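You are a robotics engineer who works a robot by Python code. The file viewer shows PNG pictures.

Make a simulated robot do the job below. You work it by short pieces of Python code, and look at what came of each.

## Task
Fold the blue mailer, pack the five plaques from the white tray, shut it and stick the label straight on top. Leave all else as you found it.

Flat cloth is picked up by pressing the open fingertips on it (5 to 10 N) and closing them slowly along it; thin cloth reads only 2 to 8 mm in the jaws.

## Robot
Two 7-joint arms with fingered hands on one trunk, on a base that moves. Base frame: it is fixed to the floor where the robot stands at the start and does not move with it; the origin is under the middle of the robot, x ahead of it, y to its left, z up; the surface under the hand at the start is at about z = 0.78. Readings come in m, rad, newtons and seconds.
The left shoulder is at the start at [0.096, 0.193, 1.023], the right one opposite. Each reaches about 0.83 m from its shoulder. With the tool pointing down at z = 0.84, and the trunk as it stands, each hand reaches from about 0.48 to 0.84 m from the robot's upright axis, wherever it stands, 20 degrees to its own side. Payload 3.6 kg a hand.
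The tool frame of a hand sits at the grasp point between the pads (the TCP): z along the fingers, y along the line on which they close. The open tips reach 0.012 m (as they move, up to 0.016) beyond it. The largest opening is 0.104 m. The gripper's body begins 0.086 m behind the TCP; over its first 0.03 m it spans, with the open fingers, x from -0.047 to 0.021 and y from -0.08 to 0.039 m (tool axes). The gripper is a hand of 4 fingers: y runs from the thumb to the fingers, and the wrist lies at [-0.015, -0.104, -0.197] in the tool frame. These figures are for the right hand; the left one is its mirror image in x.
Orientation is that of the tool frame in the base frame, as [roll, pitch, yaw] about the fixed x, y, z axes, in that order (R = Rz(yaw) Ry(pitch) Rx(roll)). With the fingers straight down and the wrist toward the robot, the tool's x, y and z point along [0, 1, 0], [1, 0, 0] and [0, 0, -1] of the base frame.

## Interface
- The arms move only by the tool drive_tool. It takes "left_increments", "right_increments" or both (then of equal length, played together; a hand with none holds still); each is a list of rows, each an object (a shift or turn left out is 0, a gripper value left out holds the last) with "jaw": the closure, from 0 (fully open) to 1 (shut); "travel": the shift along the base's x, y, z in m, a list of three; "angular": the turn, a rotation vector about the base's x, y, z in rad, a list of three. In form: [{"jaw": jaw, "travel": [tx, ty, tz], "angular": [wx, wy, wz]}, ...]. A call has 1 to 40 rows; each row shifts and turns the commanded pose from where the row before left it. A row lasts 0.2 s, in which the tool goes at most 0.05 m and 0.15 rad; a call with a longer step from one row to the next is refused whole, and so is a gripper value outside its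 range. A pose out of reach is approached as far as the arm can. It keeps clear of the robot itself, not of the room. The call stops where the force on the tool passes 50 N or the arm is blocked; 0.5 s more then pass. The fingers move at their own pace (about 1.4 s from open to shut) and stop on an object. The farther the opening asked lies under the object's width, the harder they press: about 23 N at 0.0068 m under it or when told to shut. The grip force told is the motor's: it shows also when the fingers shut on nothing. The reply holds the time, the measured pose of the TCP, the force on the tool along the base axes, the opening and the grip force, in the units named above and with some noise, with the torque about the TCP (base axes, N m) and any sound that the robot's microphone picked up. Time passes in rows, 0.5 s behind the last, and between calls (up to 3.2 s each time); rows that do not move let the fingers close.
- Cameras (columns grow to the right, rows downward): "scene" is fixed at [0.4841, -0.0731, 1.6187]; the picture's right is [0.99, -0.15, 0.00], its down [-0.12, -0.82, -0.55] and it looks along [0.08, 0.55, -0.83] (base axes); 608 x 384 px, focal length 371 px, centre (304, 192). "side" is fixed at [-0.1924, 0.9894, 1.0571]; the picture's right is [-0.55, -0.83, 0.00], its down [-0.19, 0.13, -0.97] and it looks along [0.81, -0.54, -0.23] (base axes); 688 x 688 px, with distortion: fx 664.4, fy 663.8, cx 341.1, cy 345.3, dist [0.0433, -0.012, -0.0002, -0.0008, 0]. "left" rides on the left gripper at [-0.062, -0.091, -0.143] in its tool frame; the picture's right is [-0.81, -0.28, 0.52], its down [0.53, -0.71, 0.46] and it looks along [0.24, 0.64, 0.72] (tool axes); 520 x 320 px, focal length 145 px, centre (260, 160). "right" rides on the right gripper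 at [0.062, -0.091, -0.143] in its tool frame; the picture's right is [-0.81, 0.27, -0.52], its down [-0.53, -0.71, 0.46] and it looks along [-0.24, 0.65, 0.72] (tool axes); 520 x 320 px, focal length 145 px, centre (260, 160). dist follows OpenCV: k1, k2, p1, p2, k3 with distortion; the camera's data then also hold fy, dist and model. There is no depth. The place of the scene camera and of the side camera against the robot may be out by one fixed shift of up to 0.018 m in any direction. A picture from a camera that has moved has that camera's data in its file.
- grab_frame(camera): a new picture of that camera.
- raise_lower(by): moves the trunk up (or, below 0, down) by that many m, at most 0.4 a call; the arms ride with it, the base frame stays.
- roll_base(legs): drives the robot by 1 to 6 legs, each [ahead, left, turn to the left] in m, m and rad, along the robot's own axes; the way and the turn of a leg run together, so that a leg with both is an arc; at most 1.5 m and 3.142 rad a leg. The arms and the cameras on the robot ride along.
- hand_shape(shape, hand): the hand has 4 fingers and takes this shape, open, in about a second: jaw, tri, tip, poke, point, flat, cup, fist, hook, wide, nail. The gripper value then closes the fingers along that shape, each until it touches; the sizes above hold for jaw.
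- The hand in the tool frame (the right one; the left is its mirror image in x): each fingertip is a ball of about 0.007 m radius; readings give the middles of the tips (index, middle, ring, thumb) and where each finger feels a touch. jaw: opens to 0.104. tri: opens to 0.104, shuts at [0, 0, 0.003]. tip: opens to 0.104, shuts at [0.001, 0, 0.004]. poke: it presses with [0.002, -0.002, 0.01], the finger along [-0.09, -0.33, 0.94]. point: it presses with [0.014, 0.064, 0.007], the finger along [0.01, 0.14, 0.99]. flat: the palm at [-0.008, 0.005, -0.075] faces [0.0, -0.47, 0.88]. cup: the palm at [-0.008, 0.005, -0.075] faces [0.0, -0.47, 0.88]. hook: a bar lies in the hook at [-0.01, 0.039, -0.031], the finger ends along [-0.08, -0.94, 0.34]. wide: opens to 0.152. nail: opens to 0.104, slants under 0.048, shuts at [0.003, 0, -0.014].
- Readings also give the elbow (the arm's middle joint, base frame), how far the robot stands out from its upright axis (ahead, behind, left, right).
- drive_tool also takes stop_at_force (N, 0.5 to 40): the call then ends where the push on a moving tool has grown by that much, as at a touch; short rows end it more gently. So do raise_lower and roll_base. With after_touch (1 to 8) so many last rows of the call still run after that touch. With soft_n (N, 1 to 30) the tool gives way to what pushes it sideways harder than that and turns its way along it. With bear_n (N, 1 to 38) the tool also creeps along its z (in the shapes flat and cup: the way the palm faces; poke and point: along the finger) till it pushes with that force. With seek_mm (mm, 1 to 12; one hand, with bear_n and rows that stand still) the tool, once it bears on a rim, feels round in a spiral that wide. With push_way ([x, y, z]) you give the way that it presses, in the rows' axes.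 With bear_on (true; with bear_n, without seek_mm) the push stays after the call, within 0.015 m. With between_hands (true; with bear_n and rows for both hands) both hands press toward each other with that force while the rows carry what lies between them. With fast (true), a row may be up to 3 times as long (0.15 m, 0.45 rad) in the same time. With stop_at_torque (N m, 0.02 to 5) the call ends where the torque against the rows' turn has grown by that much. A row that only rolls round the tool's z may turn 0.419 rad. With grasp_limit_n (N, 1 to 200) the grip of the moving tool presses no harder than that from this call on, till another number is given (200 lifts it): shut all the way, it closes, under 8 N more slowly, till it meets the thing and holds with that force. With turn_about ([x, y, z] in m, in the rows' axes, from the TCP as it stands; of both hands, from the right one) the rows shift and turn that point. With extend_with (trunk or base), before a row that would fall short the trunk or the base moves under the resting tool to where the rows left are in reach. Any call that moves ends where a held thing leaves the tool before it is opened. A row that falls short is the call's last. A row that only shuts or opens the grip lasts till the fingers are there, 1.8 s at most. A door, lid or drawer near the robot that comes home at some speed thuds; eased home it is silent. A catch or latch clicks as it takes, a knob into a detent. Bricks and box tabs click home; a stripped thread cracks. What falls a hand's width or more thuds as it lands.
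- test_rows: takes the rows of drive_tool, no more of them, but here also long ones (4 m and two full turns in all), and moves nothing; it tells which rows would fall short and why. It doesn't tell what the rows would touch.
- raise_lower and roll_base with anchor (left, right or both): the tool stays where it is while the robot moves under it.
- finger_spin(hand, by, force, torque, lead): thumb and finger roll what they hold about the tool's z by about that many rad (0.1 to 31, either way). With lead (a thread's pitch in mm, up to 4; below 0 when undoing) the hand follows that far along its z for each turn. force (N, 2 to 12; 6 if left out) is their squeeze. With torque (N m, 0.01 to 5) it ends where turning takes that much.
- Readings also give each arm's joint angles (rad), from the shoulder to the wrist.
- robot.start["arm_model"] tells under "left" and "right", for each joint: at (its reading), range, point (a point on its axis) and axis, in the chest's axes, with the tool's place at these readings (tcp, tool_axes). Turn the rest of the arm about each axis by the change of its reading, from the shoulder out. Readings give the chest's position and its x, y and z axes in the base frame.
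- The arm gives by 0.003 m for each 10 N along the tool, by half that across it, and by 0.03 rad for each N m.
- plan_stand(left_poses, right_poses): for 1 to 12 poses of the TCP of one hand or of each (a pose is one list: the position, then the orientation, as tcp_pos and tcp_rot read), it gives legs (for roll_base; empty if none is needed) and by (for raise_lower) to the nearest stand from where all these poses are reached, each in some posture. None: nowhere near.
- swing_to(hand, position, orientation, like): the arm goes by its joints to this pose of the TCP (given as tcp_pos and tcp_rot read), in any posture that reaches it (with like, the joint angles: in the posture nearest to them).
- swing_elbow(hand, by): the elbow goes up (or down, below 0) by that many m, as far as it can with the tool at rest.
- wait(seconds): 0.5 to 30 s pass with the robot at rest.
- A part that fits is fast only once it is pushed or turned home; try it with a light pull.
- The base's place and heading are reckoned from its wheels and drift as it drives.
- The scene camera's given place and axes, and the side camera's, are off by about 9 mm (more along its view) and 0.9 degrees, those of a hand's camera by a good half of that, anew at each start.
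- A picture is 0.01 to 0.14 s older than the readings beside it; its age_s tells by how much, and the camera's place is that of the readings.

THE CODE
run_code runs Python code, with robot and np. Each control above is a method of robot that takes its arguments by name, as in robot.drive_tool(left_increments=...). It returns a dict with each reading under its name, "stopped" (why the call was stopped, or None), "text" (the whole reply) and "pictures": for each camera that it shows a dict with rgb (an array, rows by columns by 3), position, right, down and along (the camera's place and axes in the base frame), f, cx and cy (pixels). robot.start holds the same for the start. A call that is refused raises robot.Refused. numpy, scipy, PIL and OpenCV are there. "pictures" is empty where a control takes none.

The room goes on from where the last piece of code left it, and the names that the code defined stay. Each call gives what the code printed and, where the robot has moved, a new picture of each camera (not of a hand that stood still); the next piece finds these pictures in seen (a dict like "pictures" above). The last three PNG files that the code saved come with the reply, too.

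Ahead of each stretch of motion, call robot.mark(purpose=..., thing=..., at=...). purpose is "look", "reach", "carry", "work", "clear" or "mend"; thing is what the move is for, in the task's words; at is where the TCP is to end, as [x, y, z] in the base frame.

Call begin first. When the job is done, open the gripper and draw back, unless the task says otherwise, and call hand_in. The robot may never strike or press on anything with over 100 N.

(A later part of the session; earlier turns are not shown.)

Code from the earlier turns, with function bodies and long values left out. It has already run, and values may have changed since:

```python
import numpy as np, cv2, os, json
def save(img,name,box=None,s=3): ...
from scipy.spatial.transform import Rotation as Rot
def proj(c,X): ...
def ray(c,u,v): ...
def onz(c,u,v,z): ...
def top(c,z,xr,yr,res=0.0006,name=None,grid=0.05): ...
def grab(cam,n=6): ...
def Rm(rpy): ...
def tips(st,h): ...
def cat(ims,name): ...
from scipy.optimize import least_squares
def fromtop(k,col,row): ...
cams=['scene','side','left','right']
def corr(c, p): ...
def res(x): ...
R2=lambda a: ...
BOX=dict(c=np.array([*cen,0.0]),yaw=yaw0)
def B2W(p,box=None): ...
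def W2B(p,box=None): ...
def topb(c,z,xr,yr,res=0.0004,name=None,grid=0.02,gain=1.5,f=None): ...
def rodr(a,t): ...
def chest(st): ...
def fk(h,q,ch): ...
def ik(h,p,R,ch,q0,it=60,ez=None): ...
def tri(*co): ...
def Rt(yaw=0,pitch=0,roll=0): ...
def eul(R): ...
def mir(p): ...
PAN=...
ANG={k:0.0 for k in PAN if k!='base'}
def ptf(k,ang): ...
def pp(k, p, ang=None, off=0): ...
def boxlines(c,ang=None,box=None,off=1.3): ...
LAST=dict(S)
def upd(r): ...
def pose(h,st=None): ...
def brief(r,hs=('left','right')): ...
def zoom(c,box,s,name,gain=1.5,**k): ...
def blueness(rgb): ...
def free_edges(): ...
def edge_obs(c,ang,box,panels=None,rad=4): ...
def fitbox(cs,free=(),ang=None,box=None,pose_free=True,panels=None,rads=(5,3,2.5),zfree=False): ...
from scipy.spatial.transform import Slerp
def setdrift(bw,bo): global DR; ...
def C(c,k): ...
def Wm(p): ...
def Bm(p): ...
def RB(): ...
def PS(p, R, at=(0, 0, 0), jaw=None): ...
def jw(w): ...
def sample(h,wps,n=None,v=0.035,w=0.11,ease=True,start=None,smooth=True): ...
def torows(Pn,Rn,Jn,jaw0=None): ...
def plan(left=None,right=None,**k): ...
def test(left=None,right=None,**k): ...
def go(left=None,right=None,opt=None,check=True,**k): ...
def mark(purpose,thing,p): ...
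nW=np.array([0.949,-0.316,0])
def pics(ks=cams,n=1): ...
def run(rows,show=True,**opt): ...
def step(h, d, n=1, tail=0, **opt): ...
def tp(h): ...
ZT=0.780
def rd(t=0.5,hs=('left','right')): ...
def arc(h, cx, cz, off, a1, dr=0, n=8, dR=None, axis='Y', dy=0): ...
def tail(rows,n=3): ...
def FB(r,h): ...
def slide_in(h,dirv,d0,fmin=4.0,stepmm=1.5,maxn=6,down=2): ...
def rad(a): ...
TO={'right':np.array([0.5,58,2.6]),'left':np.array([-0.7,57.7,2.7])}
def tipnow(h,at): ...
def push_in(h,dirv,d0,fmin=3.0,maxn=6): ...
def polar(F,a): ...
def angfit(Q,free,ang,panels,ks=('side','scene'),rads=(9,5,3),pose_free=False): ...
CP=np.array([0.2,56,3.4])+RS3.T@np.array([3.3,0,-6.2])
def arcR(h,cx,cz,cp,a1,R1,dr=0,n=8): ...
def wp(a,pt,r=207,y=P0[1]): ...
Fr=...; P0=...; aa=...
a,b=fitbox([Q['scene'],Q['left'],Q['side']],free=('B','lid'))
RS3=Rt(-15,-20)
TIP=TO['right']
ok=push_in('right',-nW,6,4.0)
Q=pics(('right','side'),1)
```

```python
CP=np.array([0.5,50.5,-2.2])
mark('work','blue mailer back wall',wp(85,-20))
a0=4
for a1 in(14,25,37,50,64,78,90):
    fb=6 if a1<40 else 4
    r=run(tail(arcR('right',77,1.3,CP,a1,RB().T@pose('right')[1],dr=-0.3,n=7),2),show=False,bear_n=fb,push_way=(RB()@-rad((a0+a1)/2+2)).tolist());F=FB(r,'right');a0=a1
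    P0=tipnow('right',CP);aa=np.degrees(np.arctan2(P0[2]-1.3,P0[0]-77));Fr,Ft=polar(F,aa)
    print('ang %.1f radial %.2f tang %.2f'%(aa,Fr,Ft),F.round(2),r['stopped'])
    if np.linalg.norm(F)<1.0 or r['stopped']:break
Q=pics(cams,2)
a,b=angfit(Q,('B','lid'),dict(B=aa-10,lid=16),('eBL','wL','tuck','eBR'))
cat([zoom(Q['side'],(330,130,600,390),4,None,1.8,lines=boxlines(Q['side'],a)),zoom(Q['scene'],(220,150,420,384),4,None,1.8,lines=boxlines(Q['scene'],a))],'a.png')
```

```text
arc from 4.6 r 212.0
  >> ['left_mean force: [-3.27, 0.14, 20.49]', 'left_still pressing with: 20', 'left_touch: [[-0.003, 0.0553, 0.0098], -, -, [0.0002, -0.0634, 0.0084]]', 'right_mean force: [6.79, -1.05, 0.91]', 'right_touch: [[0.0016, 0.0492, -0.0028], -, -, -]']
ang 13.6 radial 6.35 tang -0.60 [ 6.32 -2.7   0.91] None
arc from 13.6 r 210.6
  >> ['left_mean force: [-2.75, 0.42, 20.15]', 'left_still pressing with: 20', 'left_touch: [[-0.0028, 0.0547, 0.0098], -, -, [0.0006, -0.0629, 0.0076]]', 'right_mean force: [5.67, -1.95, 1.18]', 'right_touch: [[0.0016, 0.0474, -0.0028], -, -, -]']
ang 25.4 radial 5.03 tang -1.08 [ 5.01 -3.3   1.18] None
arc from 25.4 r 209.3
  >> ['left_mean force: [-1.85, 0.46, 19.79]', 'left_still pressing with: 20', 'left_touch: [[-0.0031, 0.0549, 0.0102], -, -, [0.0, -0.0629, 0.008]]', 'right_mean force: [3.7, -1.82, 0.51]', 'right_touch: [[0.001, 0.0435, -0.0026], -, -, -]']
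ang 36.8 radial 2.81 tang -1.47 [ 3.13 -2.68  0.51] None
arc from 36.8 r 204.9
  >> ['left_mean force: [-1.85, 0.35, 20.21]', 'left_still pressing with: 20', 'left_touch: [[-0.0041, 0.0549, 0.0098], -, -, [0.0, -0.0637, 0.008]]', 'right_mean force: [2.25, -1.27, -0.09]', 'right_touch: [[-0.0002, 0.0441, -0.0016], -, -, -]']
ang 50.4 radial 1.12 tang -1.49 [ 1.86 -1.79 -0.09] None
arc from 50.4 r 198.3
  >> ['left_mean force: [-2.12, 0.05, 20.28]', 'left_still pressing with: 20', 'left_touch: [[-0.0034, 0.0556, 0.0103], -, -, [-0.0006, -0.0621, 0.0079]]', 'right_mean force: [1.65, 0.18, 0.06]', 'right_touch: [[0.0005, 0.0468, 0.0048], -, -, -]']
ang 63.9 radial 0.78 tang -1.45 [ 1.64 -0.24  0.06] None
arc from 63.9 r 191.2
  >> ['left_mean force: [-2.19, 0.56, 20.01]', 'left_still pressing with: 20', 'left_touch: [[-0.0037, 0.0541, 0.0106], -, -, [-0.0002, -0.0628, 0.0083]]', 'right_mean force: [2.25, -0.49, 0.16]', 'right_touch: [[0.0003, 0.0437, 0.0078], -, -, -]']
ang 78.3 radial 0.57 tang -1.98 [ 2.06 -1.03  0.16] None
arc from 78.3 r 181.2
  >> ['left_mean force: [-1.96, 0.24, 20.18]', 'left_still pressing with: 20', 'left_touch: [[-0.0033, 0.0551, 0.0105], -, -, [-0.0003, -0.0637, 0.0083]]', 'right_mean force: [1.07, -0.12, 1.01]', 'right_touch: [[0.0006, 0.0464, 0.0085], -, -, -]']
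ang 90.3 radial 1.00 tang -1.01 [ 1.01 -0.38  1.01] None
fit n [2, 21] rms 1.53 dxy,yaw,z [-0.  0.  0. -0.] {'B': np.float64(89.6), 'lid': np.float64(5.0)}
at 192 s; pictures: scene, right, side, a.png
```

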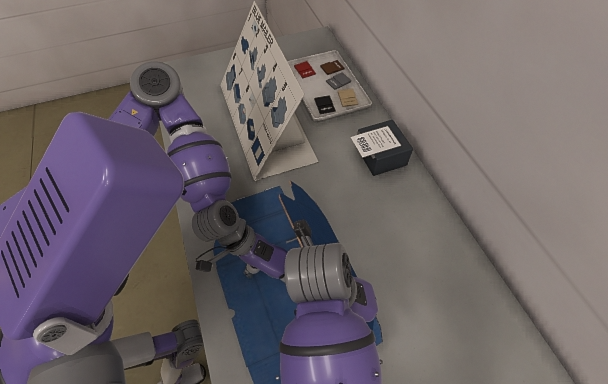

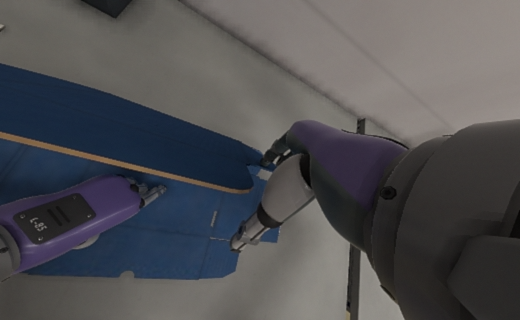

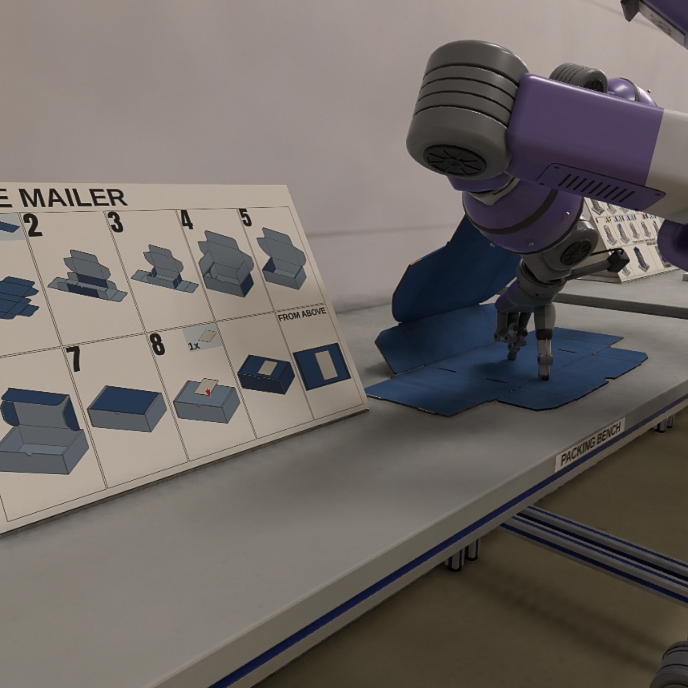

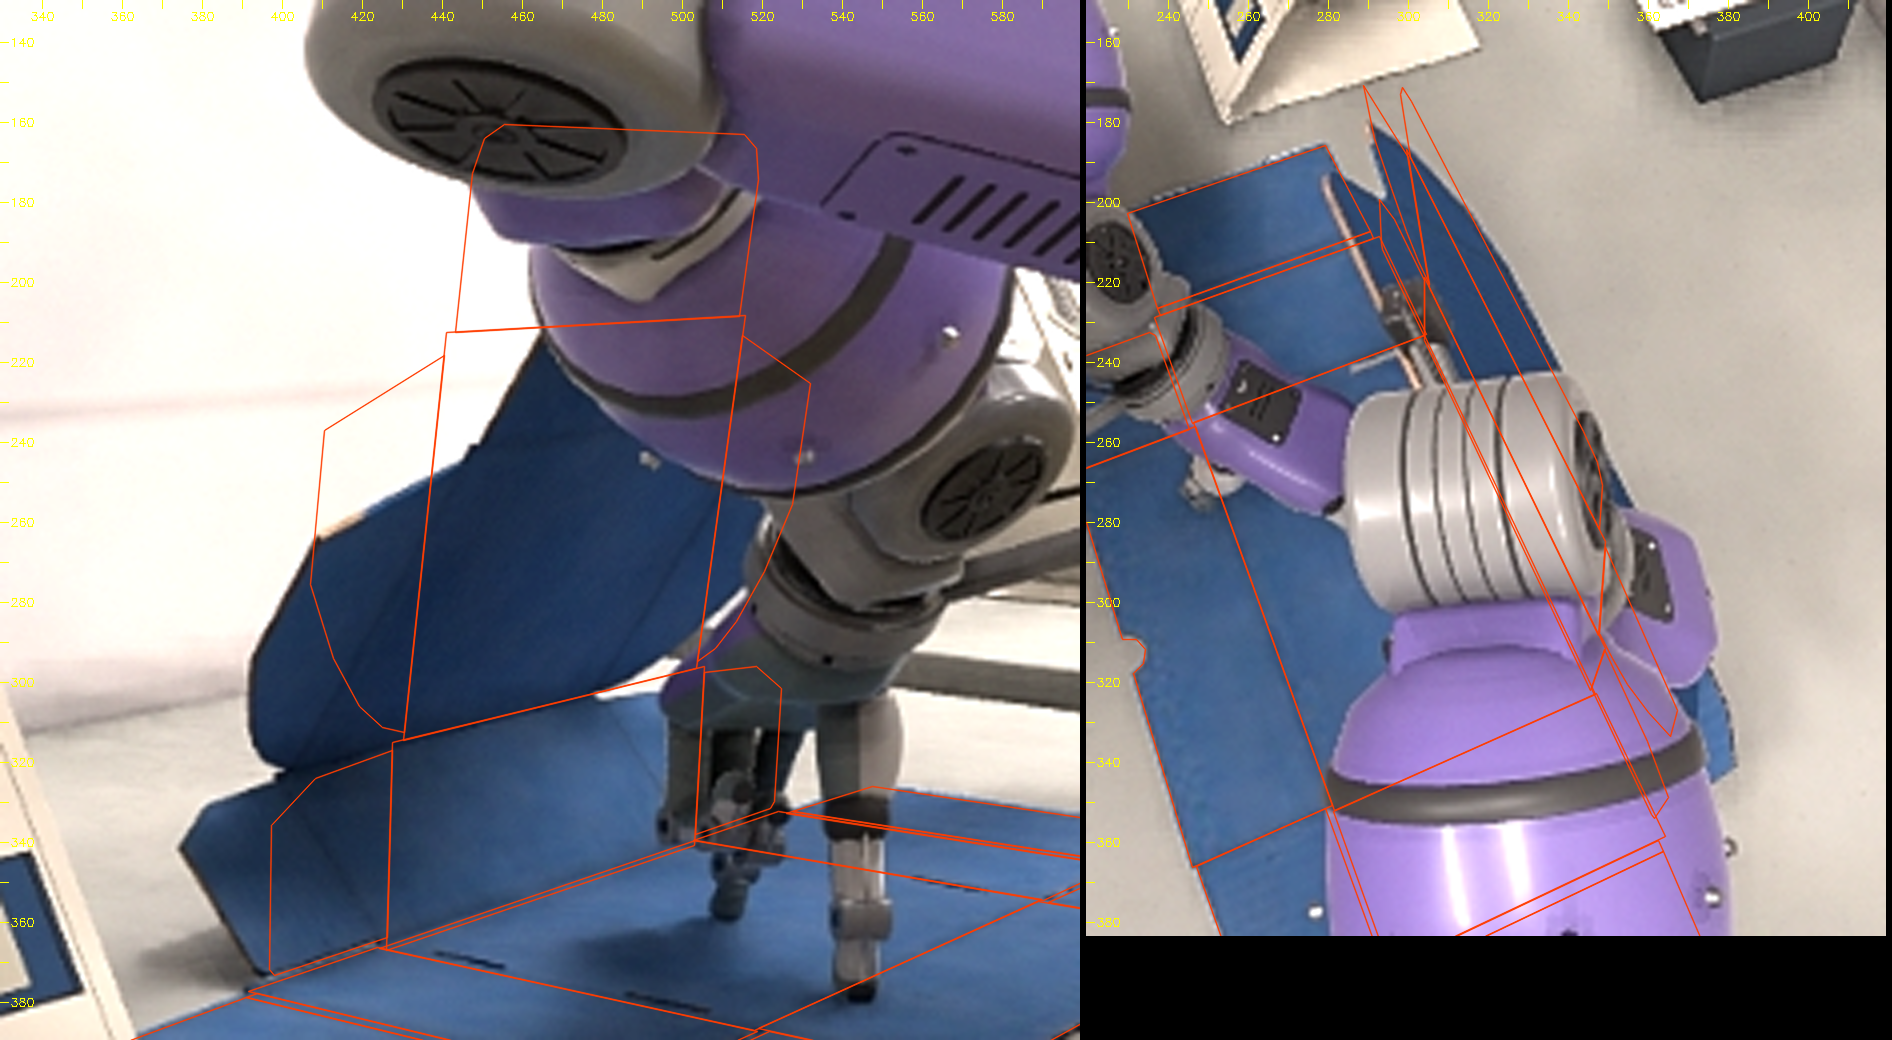

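```python
def solve_pts(obs,free,ang=None,pose_free=False,box=None):
    # obs: (camera, panel, flat point, pixel)
    ang={**ANG,**(ang or {})};b0=box or BOX
    def un(x): return {**ang,**dict(zip(free,x[3:]))},dict(c=b0['c']+np.array([x[0],x[1],0])/1000,yaw=b0['yaw']+np.radians(x[2]))
    def f(x):
        a,b=un(x);return np.r_[np.concatenate([proj(c,B2W(pp(k,p,a),b))[0]-u for c,k,p,u in obs]),x[:3]*(0.01 if pose_free else 100),(x[3:]-[ang[k] for k in free])*0.001]
    s=least_squares(f,np.r_[0,0,0,[ang[k] for k in free]].astype(float));a,b=un(s.x)
    print({k:round(float(a[k]),1) for k in free},s.x[:3].round(1),'res',s.fun[:2*len(obs)].round(1));return a,b
a,b=solve_pts([(Q['side'],'eBL',(136,189),(374,341)),(Q['side'],'wL',(272.5,177),(408.5,264)),(Q['scene'],'wL',(272.5,177),(290.5,180.5))],('B','lid'),dict(B=50,lid=60))
p0=tipnow('right',TO['right']);print(p0)
mark('clear','blue mailer lid',PS([200,-250,200],RS3,TO['right']))
r=go(None,[PS(p0+[35,0,3],RS3,TO['right']),PS(p0+[75,-15,8],Rt(-5,-12),TO['right']),PS([190,-240,190],Rt(25,0,-10),TO['right'])],v=0.02)
Q=pics(cams,2)
a2,b=angfit(Q,('B','lid'),dict(B=a['B']-12,lid=a['lid']-11),('eBL','wL','tuck','eBR','wR'),ks=('side','scene','left'))
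cat([zoom(Q['side'],(330,130,600,390),3,None,1.8,lines=boxlines(Q['side'],a2)),zoom(Q['scene'],(220,150,420,384),4,None,1.8,lines=boxlines(Q['scene'],a2))],'a.png')
```

```text
{'B': 48.3, 'lid': 72.6} [ 0.  0. -0.] res [ 0.5  0.9  0.1 -0.  -0.  -0.2]
[  81.31689206 -140.73343465  164.05529208]
12 rows: ['every row is in reach']
  >> ['left_still pressing with: 20', 'left_touch: [[-0.0033, 0.0547, 0.0103], -, -, [-0.0003, -0.0621, 0.0081]]']
stopped: None t 195.7
  right B [ 135.8 -264.6  194.3] F [-0.1, -0.5, 0.1] w 0.0991 ff 0.1 elb [0.4319, -0.2657, 1.0639]
fit n [106, 109, 89] rms 1.03 dxy,yaw,z [-0. -0. -0. -0.] {'B': np.float64(16.6), 'lid': np.float64(31.7)}
at 198 s; pictures: scene, right, side, a.png
```

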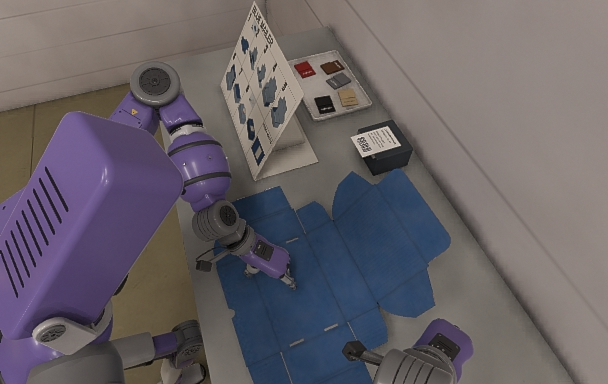

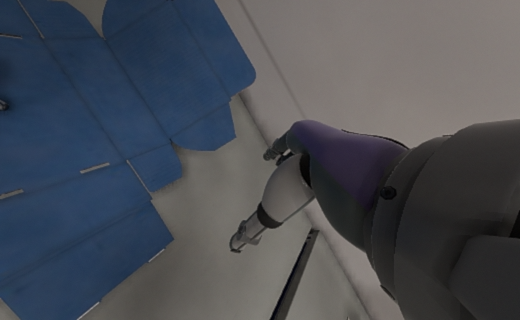

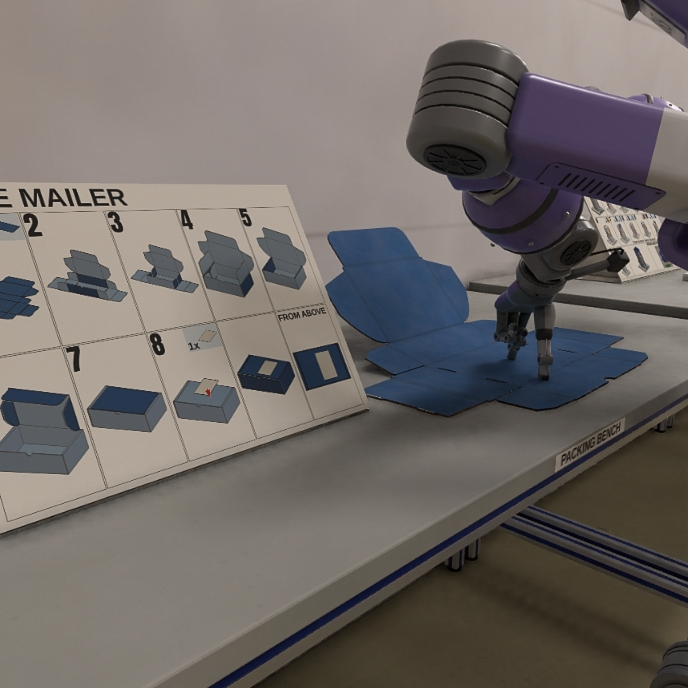

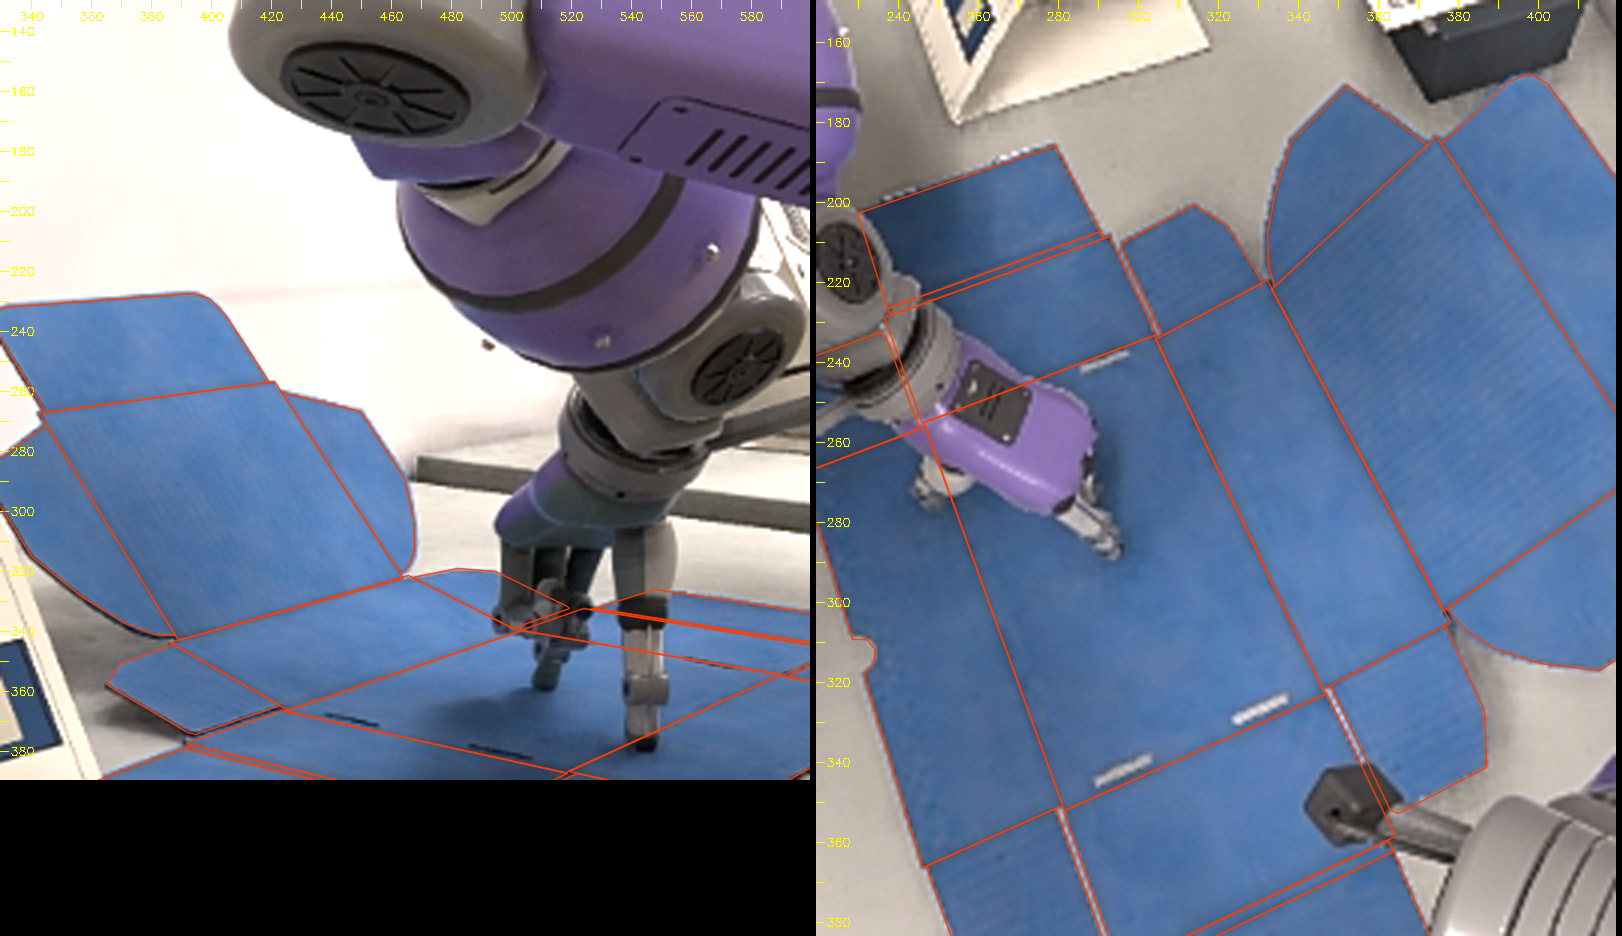

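```python
ANG.update(a2)
r=rd(8.0)
Q=pics(cams,2)
a2,b=fitbox([Q[k] for k in('side','scene','left')],free=('B','lid','wR','wL','tuck'));BOX.update(b);ANG.update(B=a2['B'],lid=a2['lid'])
def hand_caps(shape,w=104):
    # right hand, tool frame, mm: (name,a,b,r)
    c=[('palm',(8,36,-82),(-3,-25,-118),17),('palm',(-13,38,-82),(-15,-25,-118),17),('palm',(-32,32,-84),(-26,-25,-118),16),
       ('flange',(-15,-46,-120),(-15,-62,-141),36),('wrist',(-15,-80,-165),(-15,-104,-197),50),('cam',(62,-91,-143),(62,-97,-150),20),('cam',(15,-85,-170),(62,-97,-150),9)]
    if shape=='nail':
        c+=[('mid',(-11,42,-75),(-11,42,-31),8),('mid',(-11,42,-31),(-10,10,-28),7.5),('mid',(-10,10,-28),(-9,-3,-44),7),('ring',(-33,36,-78),(-32,38,-38),8),('ring',(-32,38,-38),(-28,7,-36),7.5),('ring',(-28,7,-36),(-26,-6,-52),7)]
        if w>70:
            c+=[('idx',(0.5,58,2.6),(2,52,-13),7),('idx',(2,52,-13),(5,52,-35),7.5),('idx',(5,52,-35),(11,42,-75),8),
                ('th',(0,-59.5,2),(0,-55,-23),7.5),('th',(0,-55,-23),(1,-50,-58),9),('th',(1,-50,-58),(3,-38,-100),14)]
        else:
            y=w/2+7
            c+=[('idx',(1.8,y,-13.7),(3,y+17,-20),7),('idx',(3,y+17,-20),(6,y+26,-40),7.5),('idx',(6,y+26,-40),(11,42,-75),8),
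                ('th',(1,-y,-14),(1,-y-24,-19),7.5),('th',(1,-y-24,-19),(1,-y-22,-56),9),('th',(1,-y-22,-56),(3,-38,-100),14)]
    elif shape=='jaw':
        y=w/2+7;s=(104-w)/104
        for x0,x1,dz in((6,11,0),(-11,-11,0),(-28,-33,-3)):
            c+=[('f',(x0,y,3+dz),(x0,y-3+9*s,-14+dz),7),('f',(x0,y-3+9*s,-14+dz),((x0+x1)/2,y-1+20*s,-36+dz),7.5),('f',((x0+x1)/2,y-1+20*s,-36+dz),(x1,42,-75),8)]
        c+=[('th',(0,-y,2),(0,-y+4-8*s,-23),7.5),('th',(0,-y+4-8*s,-23),(1,-y+9-30*s,-58),9),('th',(1,-y+9-30*s,-58),(3,-38,-100),14)]
    return c
def hand_pts(h,ps,shape='nail',w=104):
    p,R=ps[0],ps[1];Pn=[];Rr=[];N=[]
    for n,a,b,r in hand_caps(shape,w):
        a=np.array(a,float);b=np.array(b,float);m=max(2,int(np.linalg.norm(b-a)/6)+1)
        for t in np.linspace(0,1,m):Pn.append(a+(b-a)*t);Rr.append(r);N.append(n)
    Pn=np.array(Pn)*([1,1,1] if h=='right' else [-1,1,1])
    return Bm(p+Pn@R.T/1000),np.array(Rr),N
def draw_hand(c,h,box,s,gain=1.6,shape='nail',w=104):
    im=zoom(c,box,s,None,gain);Pn,Rr,N=hand_pts(h,pose(h),shape,w);Xw=Wm(Pn);u=proj(c,Xw);d=(Xw-c['position'])@c['along']
    ov=np.zeros(im.shape[:2],np.uint8)
    for q,r,z in zip(u,Rr,d):
        if z>0.02:cv2.circle(ov,(int((q[0]-box[0]+.5)*s),int((q[1]-box[1]+.5)*s)),int(c['f']*r/1000/z*s),255,-1)
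    cs,_=cv2.findContours(ov,cv2.RETR_LIST,cv2.CHAIN_APPROX_NONE);cv2.drawContours(im,cs,-1,(255,255,0),1);return im
cat([draw_hand(Q['side'],'left',(450,170,640,390),4),draw_hand(Q['scene'],'left',(170,150,320,300),6)],'a.png')
```

```text
stopped: None t 208.4
  left B [-37.1  31.1  12.2] F [-0.4, -0.4, 19.8] w 0.0848 ff 0.1 elb [0.2691, 0.5536, 1.1084] left_touch: [[-0.004, 0.0553, 0.0095], None, None, [0.0006, -0.063, 0.0077]]
  right B [ 136.  -264.3  194.2] F [-0.9, 0.3, -0.2] w 0.0991 ff 0.1 elb [0.4319, -0.2657, 1.0639]
{'left_mean force': [-0.88, -0.09, 19.75], 'right_mean force': [0.06, -0.04, 0.03]}
fit n [200, 191, 187] rms 0.64 dxy,yaw,z [-0.56 -0.03 -0.08  0.  ] {'B': np.float64(17.1), 'lid': np.float64(31.1), 'wR': np.float64(1.3), 'wL': np.float64(0.9), 'tuck': np.float64(0.4)}
at 211 s; pictures: scene, side, a.png
```

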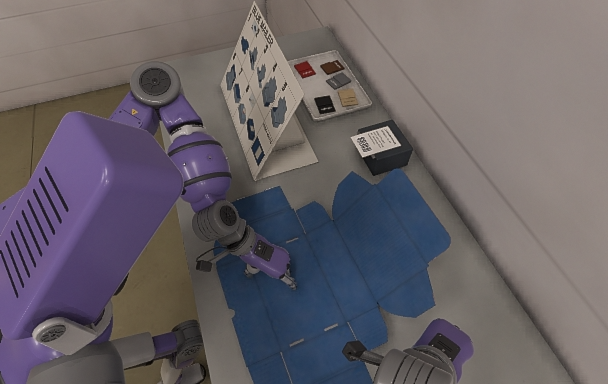

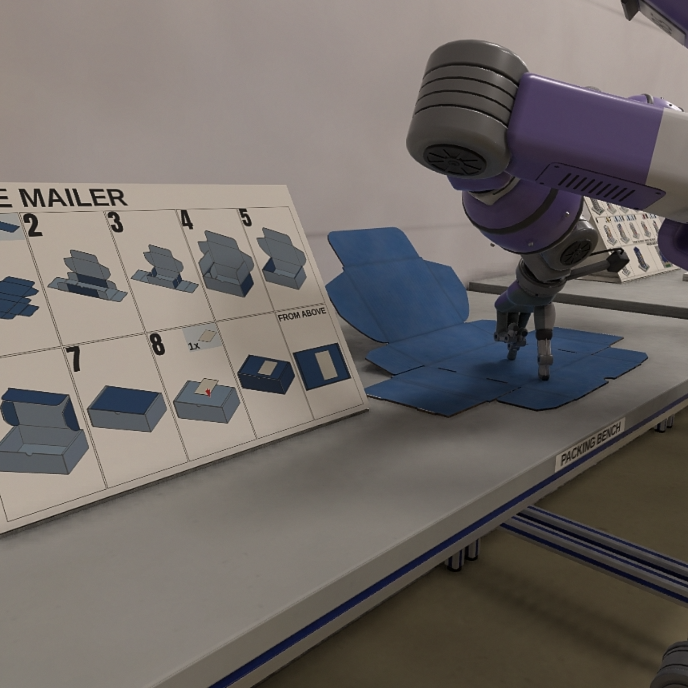

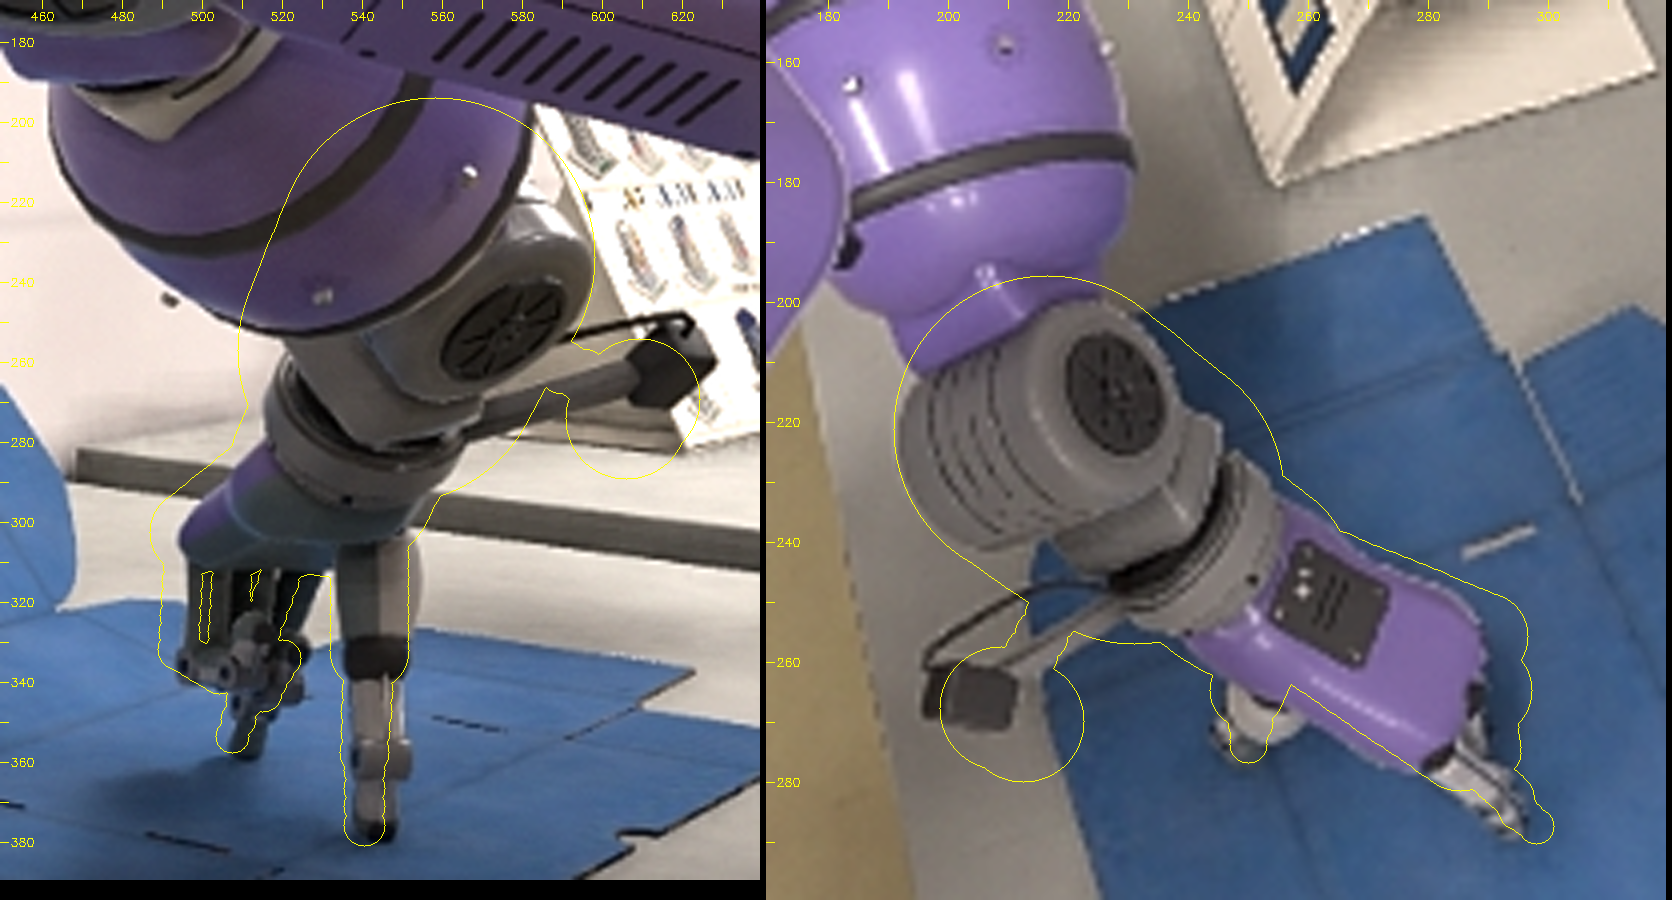

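```python
_hc=hand_caps
def hand_caps(shape,w=104):
    out=[]
    for n,a,b,r in _hc(shape,w):
        f=lambda p:(p[0],p[1]-5,p[2]) if (p[2]<=-75 and p[1]>25) or (n in('mid','ring') and p[1]>30) else p
        if n=='cam' and r==20:a,b,r=(64,-98,-152),(66,-104,-158),17
        if n=='wrist':r=46
        out.append((n,f(a),f(b),r))
    return out
def polyd(P2,poly):
    A=np.array(poly,float);Bv=np.roll(A,-1,0)-A;d=P2[:,None]-A[None]
    t=np.clip((d*Bv).sum(2)/(Bv**2).sum(1),0,1);D=np.linalg.norm(d-t[...,None]*Bv,axis=2).min(1)
    y=P2[:,1:2];x=P2[:,0:1];A2=A+Bv
    with np.errstate(all='ignore'):ins=(((A[:,1]>y)!=(A2[:,1]>y))&(x<Bv[:,0]*(y-A[:,1])/Bv[:,1]+A[:,0])).sum(1)%2==1
    return np.where(ins,0,D)
def pdist(k,Pn,ang):
    R,t=ptf(k,{**ANG,**ang});q=(Pn-[0,0,1.3]-t*1000)@R
    return np.hypot(polyd(q[:,:2],PAN[k][3]),q[:,2])-1.3,q
def clear(h,ps,ang={},shape='nail',w=104,lim=8,other=None,skip=()):
    Pn,Rr,N=hand_pts(h,ps,shape,w);out=[]
    for k in PAN:
        if k in skip:continue
        d=pdist(k,Pn,ang)[0]-Rr
        for n in set(N):
            m=np.array([x==n for x in N]);
            if d[m].min()<lim:out.append('%s-%s %.0f'%(n,k,d[m].min()))
    i=np.argmin(Pn[:,2]-Rr)
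    if Pn[i,2]-Rr[i]<lim:out.append('%s-table %.0f'%(N[i],Pn[i,2]-Rr[i]))
    if other is not None:
        P2,R2_,N2=other;D=np.linalg.norm(Pn[:,None]-P2[None],axis=2)-Rr[:,None]-R2_[None];i,j=np.unravel_index(D.argmin(),D.shape)
        if D[i,j]<40:out.append('%s-other %s %.0f'%(N[i],N2[j],D[i,j]))
    return out
def Ry(a): return Rot.from_euler('y',a,degrees=True).as_matrix()
def Rx(a): return Rot.from_euler('x',a,degrees=True).as_matrix()
def Rz(a): return Rot.from_euler('z',a,degrees=True).as_matrix()
def pm(k,p,ang,off=0): return (pp(k,p,ang,off)-[0,0,ZT])*1000
RL=Ry(-20)@Rt(-90);HL=PS([-35,5,9.6],RL,(0,0,2.5));OL=hand_pts('left',HL)
def lidblock(th,O,f0):
    for f in np.arange(-100,f0,1.0):
        if min((pdist(k,O[0],dict(B=th,lid=f))[0]-O[1]).min() for k in('lid','tuck','wL','wR'))<0:return f-1
    return f0
TH_=np.array([0.3,-59.3,2.0])
def pusher(th):
    f=lidblock(th,OL,36 if th>20 else 31);ang=dict(B=th,lid=f)
    s=np.interp(th,[17,80,112],[184,178,142])
    p=pm('lid' if s>155 else 'B',[s,np.interp(th,[17,120],[-103,-92])],ang,-10)
    R=Rt(np.interp(th,[17,60,110,170],[28,28,24,20]),0,np.interp(th,[17,90,130,170],[66,62,50,32]))
    return PS(p,R,TH_),ang,p
for th in(17,30,45,60,70,80,90,100,112,125,140,155,168):
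    ps,ang,p=pusher(th);print(th,ang,p.round(),clear('right',ps,ang,other=OL,lim=6))
print(clear('left',HL,dict(B=168,lid=-66),lim=10))
```

```text
17 {'B': 17, 'lid': 31} [ 178. -103.   39.] ['th-lid 1', 'flange-wR 6', 'th-wR 2']
30 {'B': 30, 'lid': 36} [ 165. -102.   62.] ['th-lid 1', 'th-wR 4']
45 {'B': 45, 'lid': 36} [ 146. -100.   82.] ['th-lid 1', 'th-wR 5']
60 {'B': 60, 'lid': 36} [123. -98.  96.] ['th-lid 1', 'th-wR 6']
70 {'B': 70, 'lid': 36} [106. -97. 101.] ['th-lid 1']
80 {'B': 80, 'lid': 36} [ 89. -96. 104.] ['th-lid 1']
90 {'B': 90, 'lid': 36} [ 77. -95.  96.] ['th-lid 1']
100 {'B': 100, 'lid': np.float64(26.0)} [ 70. -94.  85.] ['th-B 1', 'th-lid 1']
112 {'B': 112, 'lid': np.float64(10.0)} [ 61. -93.  66.] ['th-B 1']
125 {'B': 125, 'lid': np.float64(-9.0)} [ 46. -92.  61.] ['th-B 1']
140 {'B': 140, 'lid': np.float64(-31.0)} [ 32. -92.  51.] ['th-B 1']
155 {'B': 155, 'lid': np.float64(-52.0)} [ 20. -92.  38.] ['th-B 1']
168 {'B': 168, 'lid': np.float64(-68.0)} [ 14. -92.  25.] ['th-B 1']
['idx-base -0', 'th-base -0', 'palm-lid -2', 'flange-lid -0', 'ring-lid -1', 'wrist-lid -0', 'flange-tuck 3', 'wrist-tuck -4', 'wrist-wL 9', 'idx-table 2']
at 211 s; pictures: none, as the robot has not moved
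```

```python
ps0,ang0,p0=pusher(17);Rp=RB().T@ps0[1]
pre=PS(p0-Rp[:,2]*95+[14,0,-6],Rp,TH_)
pre2=PS(p0+[7,0,-4],Rp,TH_)
via=PS([175,-255,140],Rt(26,0,35),TH_)
print(clear('right',pre,ang0,lim=12),clear('right',pre2,ang0,lim=12),clear('right',via,ang0,lim=20))
for s in np.linspace(0,1,6): print(clear('right',(pre[0]*(1-s)+pre2[0]*s,pre[1]),ang0,lim=6),end=' ')
okR=test(None,[via,pre,pre2]+[pusher(t)[0] for t in(30,60,90,112,140,168)])
pl=pose('left');L=[(pl[0]+[0,0,0.02],pl[1],None),PS([-35,5,28],RL,(0,0,2.5)),PS([-35,5,16],RL,(0,0,2.5))]
okL=test(L,None)
print(test(L,[via,pre]))
```

```text
[] ['th-lid 9', 'th-wR 10'] []
[] [] [] [] [] [] 29 rows: ['right hand would fall short: row 4, 5, 6, 7, 8, 9, 10, 11, 12, 13, 14, 28, 29 (row 4: joint 7 at its end (1 is at the shoulder); short by 0.006 m and 0.052 rad; another posture of the arm reaches the last pose; with extend_with the robot looks for a place from which the rows are in reach)']
12 rows: ['every row is in reach']
15 rows: ['right hand would fall short: row 4, 5, 6, 7, 8, 9, 10, 11, 12, 13, 14, 15 (row 4: joint 7 at its end (1 is at the shoulder); short by 0.008 m and 0.052 rad; no clear posture reaches the last pose from here; it does with the base 0.1 m ahead and 0.0 to the left and the trunk moved by -0.15; with extend_with the robot looks for a place from which the rows are in reach)']
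False
at 214 s; pictures: scene, side
```

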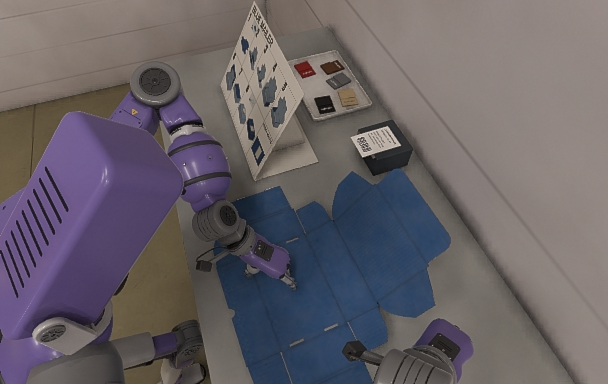

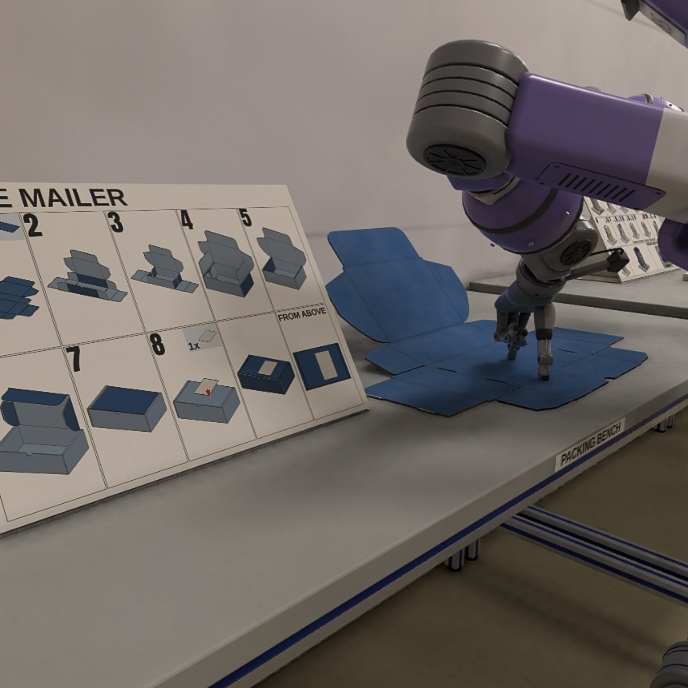

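```python
def ikpath(h,wps,q0=None,ez=None,show=True):
    q=np.array(q0 if q0 is not None else LAST[h+'_joint angles'],float);ch=chest(LAST);out=[]
    for w in wps:
        q,e,pts=ik(h,w[0],w[1],ch,q,ez=ez);out.append(q)
        if show:print('  q',q.round(2),'err %.1f'%(e*1000),'elb',Bm(pts[3]).round(),'wr',Bm(pts[5]).round(),'d %.3f'%np.linalg.norm(pts[5]-pts[1]))
    return out
q=np.array(LAST['right_joint angles']);print(q)
qf=q.copy();qf[4]+=np.pi;qf[5]*=-1;qf[6]+=np.pi
pre=PS(p0+[4,-105,2],Rp,TH_);pre2=PS(p0+[5,0,-3],Rp,TH_)
via=PS([150,-260,130],Rt(26,0,45),TH_)
for s in np.linspace(0,1,6): print(clear('right',(pre[0]*(1-s)+pre2[0]*s,pre[1]),ang0,lim=6),end=' ')
print()
W=[via,pre,pre2]+[pusher(t)[0] for t in(30,60,90,112,140,168)]
qs=ikpath('right',W,qf,ez=1.0)
print(robot.test_rows.__doc__)
```

```text
[ 2.388  1.033 -1.339  1.752 -1.747  1.367 -2.89 ]
[] [] [] ['th-wR 5'] [] [] 
  q [ 2.05  0.74 -1.1   0.8   2.13 -1.37 -0.18] err 0.0 elb [-110. -393.  220.] wr [ 176. -416.  260.] d 0.575
  q [ 1.84  0.63 -1.16  0.45  2.5  -1.31 -0.31] err 137.5 elb [-102. -363.  161.] wr [ 168. -447.   99.] d 0.598
  q [ 1.9   0.31 -1.12  0.34  2.41 -1.31 -0.35] err 13.9 elb [ -63. -270.  165.] wr [ 219. -293.  106.] d 0.601
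  q [ 2.01  0.46 -1.58  0.62  2.83 -1.14 -0.34] err 0.1 elb [ -70. -311.  189.] wr [ 213. -288.  132.] d 0.589
  q [ 2.12  0.69 -1.67  1.12  2.83 -0.9  -0.23] err 0.0 elb [ -99. -378.  220.] wr [ 170. -283.  170.] d 0.540
  q [ 2.1   0.87 -1.63  1.46  2.67 -0.71 -0.08] err 0.0 elb [-133. -421.  220.] wr [ 116. -280.  176.] d 0.486
  q [ 2.1   0.92 -1.67  1.6   2.47 -0.58  0.03] err 0.0 elb [-144. -432.  220.] wr [  89. -269.  167.] d 0.460
  q [ 2.08  0.99 -1.62  1.82  1.94 -0.54  0.46] err 0.0 elb [-162. -447.  220.] wr [  47. -251.  180.] d 0.414
  q [ 2.08  1.   -1.62  1.99  1.4  -0.62  0.88] err 0.0 elb [-163. -448.  220.] wr [  13. -221.  184.] d 0.377
None
at 214 s; pictures: none, as the robot has not moved
```

```python
def pusher(th):
    f=lidblock(th,OL,np.interp(th,[17,45,80],[31,46,38]));ang=dict(B=th,lid=f)
    s=np.interp(th,[17,42,78,112],[213,213,178,142]);y=np.interp(th,[17,42,78,120],[-150,-150,-98,-92])
    p=pm('lid' if s>155 else 'B',[s,y],ang,-10)
    R=Rt(np.interp(th,[17,35,75,110,170],[2,6,24,24,20]),0,np.interp(th,[17,60,90,130,170],[72,66,62,50,32]))
    return PS(p,R,TH_),ang,p
for th in(17,30,42,52,62,70,80,90,100,112,125,140,155,168):
    ps,ang,p=pusher(th);print(th,ang,p.round(),clear('right',ps,ang,other=OL,lim=6))
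ps0,ang0,p0=pusher(17);Rp=RB().T@ps0[1]
pre=PS(p0+[2,-48,-3],Rp,TH_);pre2=PS(p0+[4,0,-3],Rp,TH_);via=PS([165,-250,115],Rt(2,0,60),TH_)
print(clear('right',via,ang0,lim=40),clear('right',pre,ang0,lim=15))
qs=ikpath('right',[via,pre,pre2]+[pusher(t)[0] for t in(30,45,60,75,90,112,140,168)],qf,ez=1.0)
q=np.array(LAST['right_joint angles'])
for s in np.linspace(0,1,9):
    p,R,pts,_=fk('right',q*(1-s)+qs[0]*s,chest(LAST));print(Bm(p).round(),clear('right',(p,R),ang0,lim=50))
print('old branch / new branch for later poses')
Wl=[PS([0,-280,10],Rt(90,25)),PS([0,-100,100],Rt(90,0)),PS([-50,-100,40],Rt(60,0))]
ikpath('right',Wl,q,ez=1.0);ikpath('right',Wl,qf,ez=1.0)
```

```text
17 {'B': 17, 'lid': np.float64(31.0)} [ 198. -150.   61.] ['th-wR -2']
30 {'B': 30, 'lid': np.float64(37.964285714285715)} [ 175. -150.   91.] ['th-wR 1']
42 {'B': 42, 'lid': np.float64(44.39285714285714)} [ 148. -150.  111.] ['th-wR 1']
52 {'B': 52, 'lid': np.float64(44.4)} [ 129. -136.  113.] ['th-wR 1']
62 {'B': 62, 'lid': np.float64(42.114285714285714)} [ 113. -121.  111.] ['th-wR 1']
70 {'B': 70, 'lid': np.float64(40.285714285714285)} [ 102. -110.  108.] ['th-lid 1', 'th-wR 1']
80 {'B': 80, 'lid': np.float64(38.0)} [ 89. -98. 102.] ['th-lid 1']
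90 {'B': 90, 'lid': np.float64(38.0)} [ 78. -96.  95.] ['th-B 5', 'th-lid 1']
100 {'B': 100, 'lid': np.float64(26.0)} [ 72. -95.  81.] ['th-B 1', 'th-lid 1']
112 {'B': 112, 'lid': np.float64(10.0)} [ 61. -93.  66.] ['th-B 1']
125 {'B': 125, 'lid': np.float64(-9.0)} [ 46. -92.  61.] ['th-B 1']
140 {'B': 140, 'lid': np.float64(-31.0)} [ 32. -92.  51.] ['th-B 1']
155 {'B': 155, 'lid': np.float64(-52.0)} [ 20. -92.  38.] ['th-B 1']
168 {'B': 168, 'lid': np.float64(-68.0)} [ 14. -92.  25.] ['th-B 1']
[] []
  q [ 2.06  0.99 -1.47  1.14  2.55 -0.79  0.02] err 0.0 elb [-162. -447.  220.] wr [ 126. -432.  201.] d 0.537
  q [ 1.86  0.75 -1.38  0.84  2.83 -0.81 -0.24] err 0.2 elb [-121. -393.  167.] wr [ 162. -394.  105.] d 0.571
  q [ 1.88  0.73 -1.42  0.96  2.83 -0.67 -0.21] err 0.2 elb [-116. -387.  167.] wr [ 163. -346.  105.] d 0.559
  q [ 1.99  0.83 -1.54  1.15  2.83 -0.63 -0.14] err 0.1 elb [-130. -413.  197.] wr [ 147. -346.  144.] d 0.535
  q [ 2.1   0.9  -1.63  1.29  2.83 -0.66 -0.11] err 0.0 elb [-141. -428.  220.] wr [ 131. -341.  173.] d 0.514
  q [ 2.1   0.88 -1.61  1.35  2.75 -0.7  -0.08] err 0.0 elb [-137. -424.  220.] wr [ 129. -317.  178.] d 0.505
  q [ 2.1   0.85 -1.62  1.38  2.72 -0.75 -0.1 ] err 0.0 elb [-128. -415.  220.] wr [ 129. -290.  179.] d 0.500
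  q [ 2.1   0.89 -1.63  1.49  2.66 -0.67 -0.06] err 0.0 elb [-137. -424.  220.] wr [ 111. -282.  175.] d 0.481
  q [ 2.1   0.92 -1.67  1.6   2.47 -0.58  0.03] err 0.0 elb [-144. -432.  220.] wr [  89. -269.  167.] d 0.460
  q [ 2.08  0.99 -1.62  1.82  1.94 -0.54  0.46] err 0.0 elb [-162. -447.  220.] wr [  47. -251.  180.] d 0.414
  q [ 2.08  1.   -1.62  1.99  1.4  -0.62  0.88] err 0.0 elb [-163. -448.  220.] wr [  13. -221.  184.] d 0.377
[ 138. -263.  194.] []
[ 111. -152.  218.] []
[ 122. -106.  310.] []
[ 189. -147.  392.] []
[ 276. -243.  390.] []
[ 331. -326.  298.] []
[ 325. -346.  177.] []
[ 277. -304.  104.] []
[ 224. -250.  116.] []
old branch / new branch for later poses
  q [ 2.94  1.24 -2.54  2.44 -1.99  0.37 -2.97] err 312.5 elb [-251. -493.  306.] wr [-105. -262.  209.] d 0.263
  q [ 2.94  0.69 -2.54  2.31 -1.77  0.2  -2.97] err 157.8 elb [-152. -387.  395.] wr [ -64. -174.  220.] d 0.297
  q [ 2.02  1.11 -1.4   2.41 -1.81  1.01 -2.83] err 0.0 elb [-191. -468.  220.] wr [ -89. -198.  237.] d 0.270
  q [ 1.85  1.35 -1.46  1.59  2.62 -1.23 -1.67] err 0.0 elb [-263. -501.  215.] wr [  15. -458.  145.] d 0.463
  q [ 2.03  0.92 -1.18  1.98  1.88 -1.27 -0.51] err 0.0 elb [-145. -433.  220.] wr [  15. -204.  297.] d 0.377
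  q [ 2.02  1.11 -1.4   2.41  1.33 -1.01  0.31] err 0.0 elb [-191. -468.  220.] wr [ -89. -198.  237.] d 0.270
at 214 s; pictures: none, as the robot has not moved
```

```python
for tip,R in(([110,-260,140],Rt(-10,0,50)),([90,-270,150],Rt(-15,10,50)),([120,-260,125],Rt(-8,10,58))):
    v=PS(tip,R,TH_);qv=ikpath('right',[v],qs[0],ez=1.03)[0];mx=[];cl=[]
    for s in np.linspace(0,1,13):
        p,R_,pts,_=fk('right',q*(1-s)+qv*s,chest(LAST));Pn,Rr_,_=hand_pts('right',(p,R_));mx.append([(Pn[:,0]+Rr_).max(),(Pn[:,2]-Rr_).min(),Pn[:,1].max(),Pn[:,2].max()]);cl+=clear('right',(p,R_),ang0,lim=50,other=hand_pts('left',pose('left')))
    mx=np.array(mx);print(mx[:,0].max(),mx[:,1].min(),mx[:,2].max(),mx[:,3].max(),cl)
```

```text
q [ 2.26  1.29 -1.6   1.66  1.94 -0.6   0.69] err 0.0 elb [-240. -495.  250.] wr [  37. -412.  256.] d 0.447
280.71710736882426 125.45335286674393 -97.09185777167866 430.1523683600967 []
  q [ 2.35  1.44 -1.7   1.88  1.64 -0.43  0.92] err 0.0 elb [-286. -509.  252.] wr [ -14. -410.  257.] d 0.401
233.20336111453835 142.27870014698024 -103.60300774501678 416.3053012067366 []
  q [ 2.28  1.3  -1.78  1.63  2.59 -0.35 -0.  ] err 0.0 elb [-243. -496.  248.] wr [  35. -427.  208.] d 0.454
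279.7242746186082 100.08853213119257 -86.03808315631635 423.5683772730998 []
at 214 s; pictures: none, as the robot has not moved
```

```python
mark('reach','blue mailer base',HL)
pl=pose('left');L=[(pl[0]+[0,0,0.018],pl[1],None),PS([-35,5,24],RL,(0,0,2.5)),PS([-35,5,14],RL,(0,0,2.5))]
r=go(L,None,v=0.02);print(tp('left'))
mark('work','blue mailer base',HL)
r=step('left',[0,0,-4],3,tail=9,bear_n=26,bear_on=True,push_way=[0,0,-1]);print(tp('left'))
v=PS([110,-260,140],Rt(-10,0,50),TH_);qv=ikpath('right',[v],qs[0],ez=1.03)[0]
mark('reach','blue mailer back wall',v)
r=upd(robot.swing_to(hand='right',position=v[0].tolist(),orientation=eul(v[1]).tolist(),like=qv.tolist()));brief(r);print(r['right_joint angles'],r.get('left_still pressing with'))
via=PS([185,-225,85],Rt(-2,0,68),TH_)
test(None,[via,pre,pre2]+[pusher(t)[0] for t in(30,45,60,75,90,112,140,168)])
```

```text
13 rows: ['every row is in reach']
  >> ['left_touch: [[-0.0026, 0.061, 0.0071], -, -, [-0.0023, -0.0608, 0.008]]']
stopped: None t 217.3
  left B [-38.    4.6  11.2] F [-0.8, 0.6, 4.2] w 0.1023 ff 0.0 elb [0.2747, 0.5422, 1.1083] left_touch: [[-0.0026, 0.061, 0.0071], None, None, [-0.0023, -0.0608, 0.008]]
[[-35.6 -53.9   9.2]
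 [-45.4   7.6  58.6]
 [-34.1  10.7  71.2]
 [-38.2  64.8  11.4]]
  >> ['left_mean force: [-1.06, 3.44, 26.15]', 'left_still pressing with: 26', 'left_touch: [[-0.0029, 0.063, 0.0068], -, -, [-0.002, -0.0629, 0.0045]]', 'right_mean force: [-0.01, 0.14, -0.16]']
stopped: None t 220.1
  left B [-34.4   2.5   9.9] F [2.7, -0.1, 25.9] w 0.0927 ff 0.0 elb [0.2746, 0.5508, 1.1] left_touch: [[-0.0029, 0.063, 0.0068], None, None, [-0.002, -0.0629, 0.0045]]
[[-33.7 -54.8   9.7]
 [-42.2   7.3  57.1]
 [-31.   10.8  69.7]
 [-35.1  65.5   9.8]]
  q [ 2.25  1.29 -1.59  1.67  1.93 -0.6   0.69] err 0.0 elb [-240. -495.  250.] wr [  37. -412.  256.] d 0.447
stopped: None t 225.2
  left B [-34.5   2.3   9.8] F [0.4, 0.5, 25.1] w 0.0943 ff 0.1 elb [0.2723, 0.5499, 1.098] left_touch: [[-0.0037, 0.0616, 0.0082], None, None, [-0.0023, -0.0625, 0.0039]]
  right B [ 168.3 -272.2  140.9] F [0.8, 0.2, 0.1] w 0.0991 ff 0.1 elb [0.3795, -0.3185, 1.0229]
[2.187, 1.292, -1.508, 1.669, 1.904, -0.614, 0.71] 26
19 rows: ['every row is in reach']
at 227 s; pictures: scene, right, left, side
```

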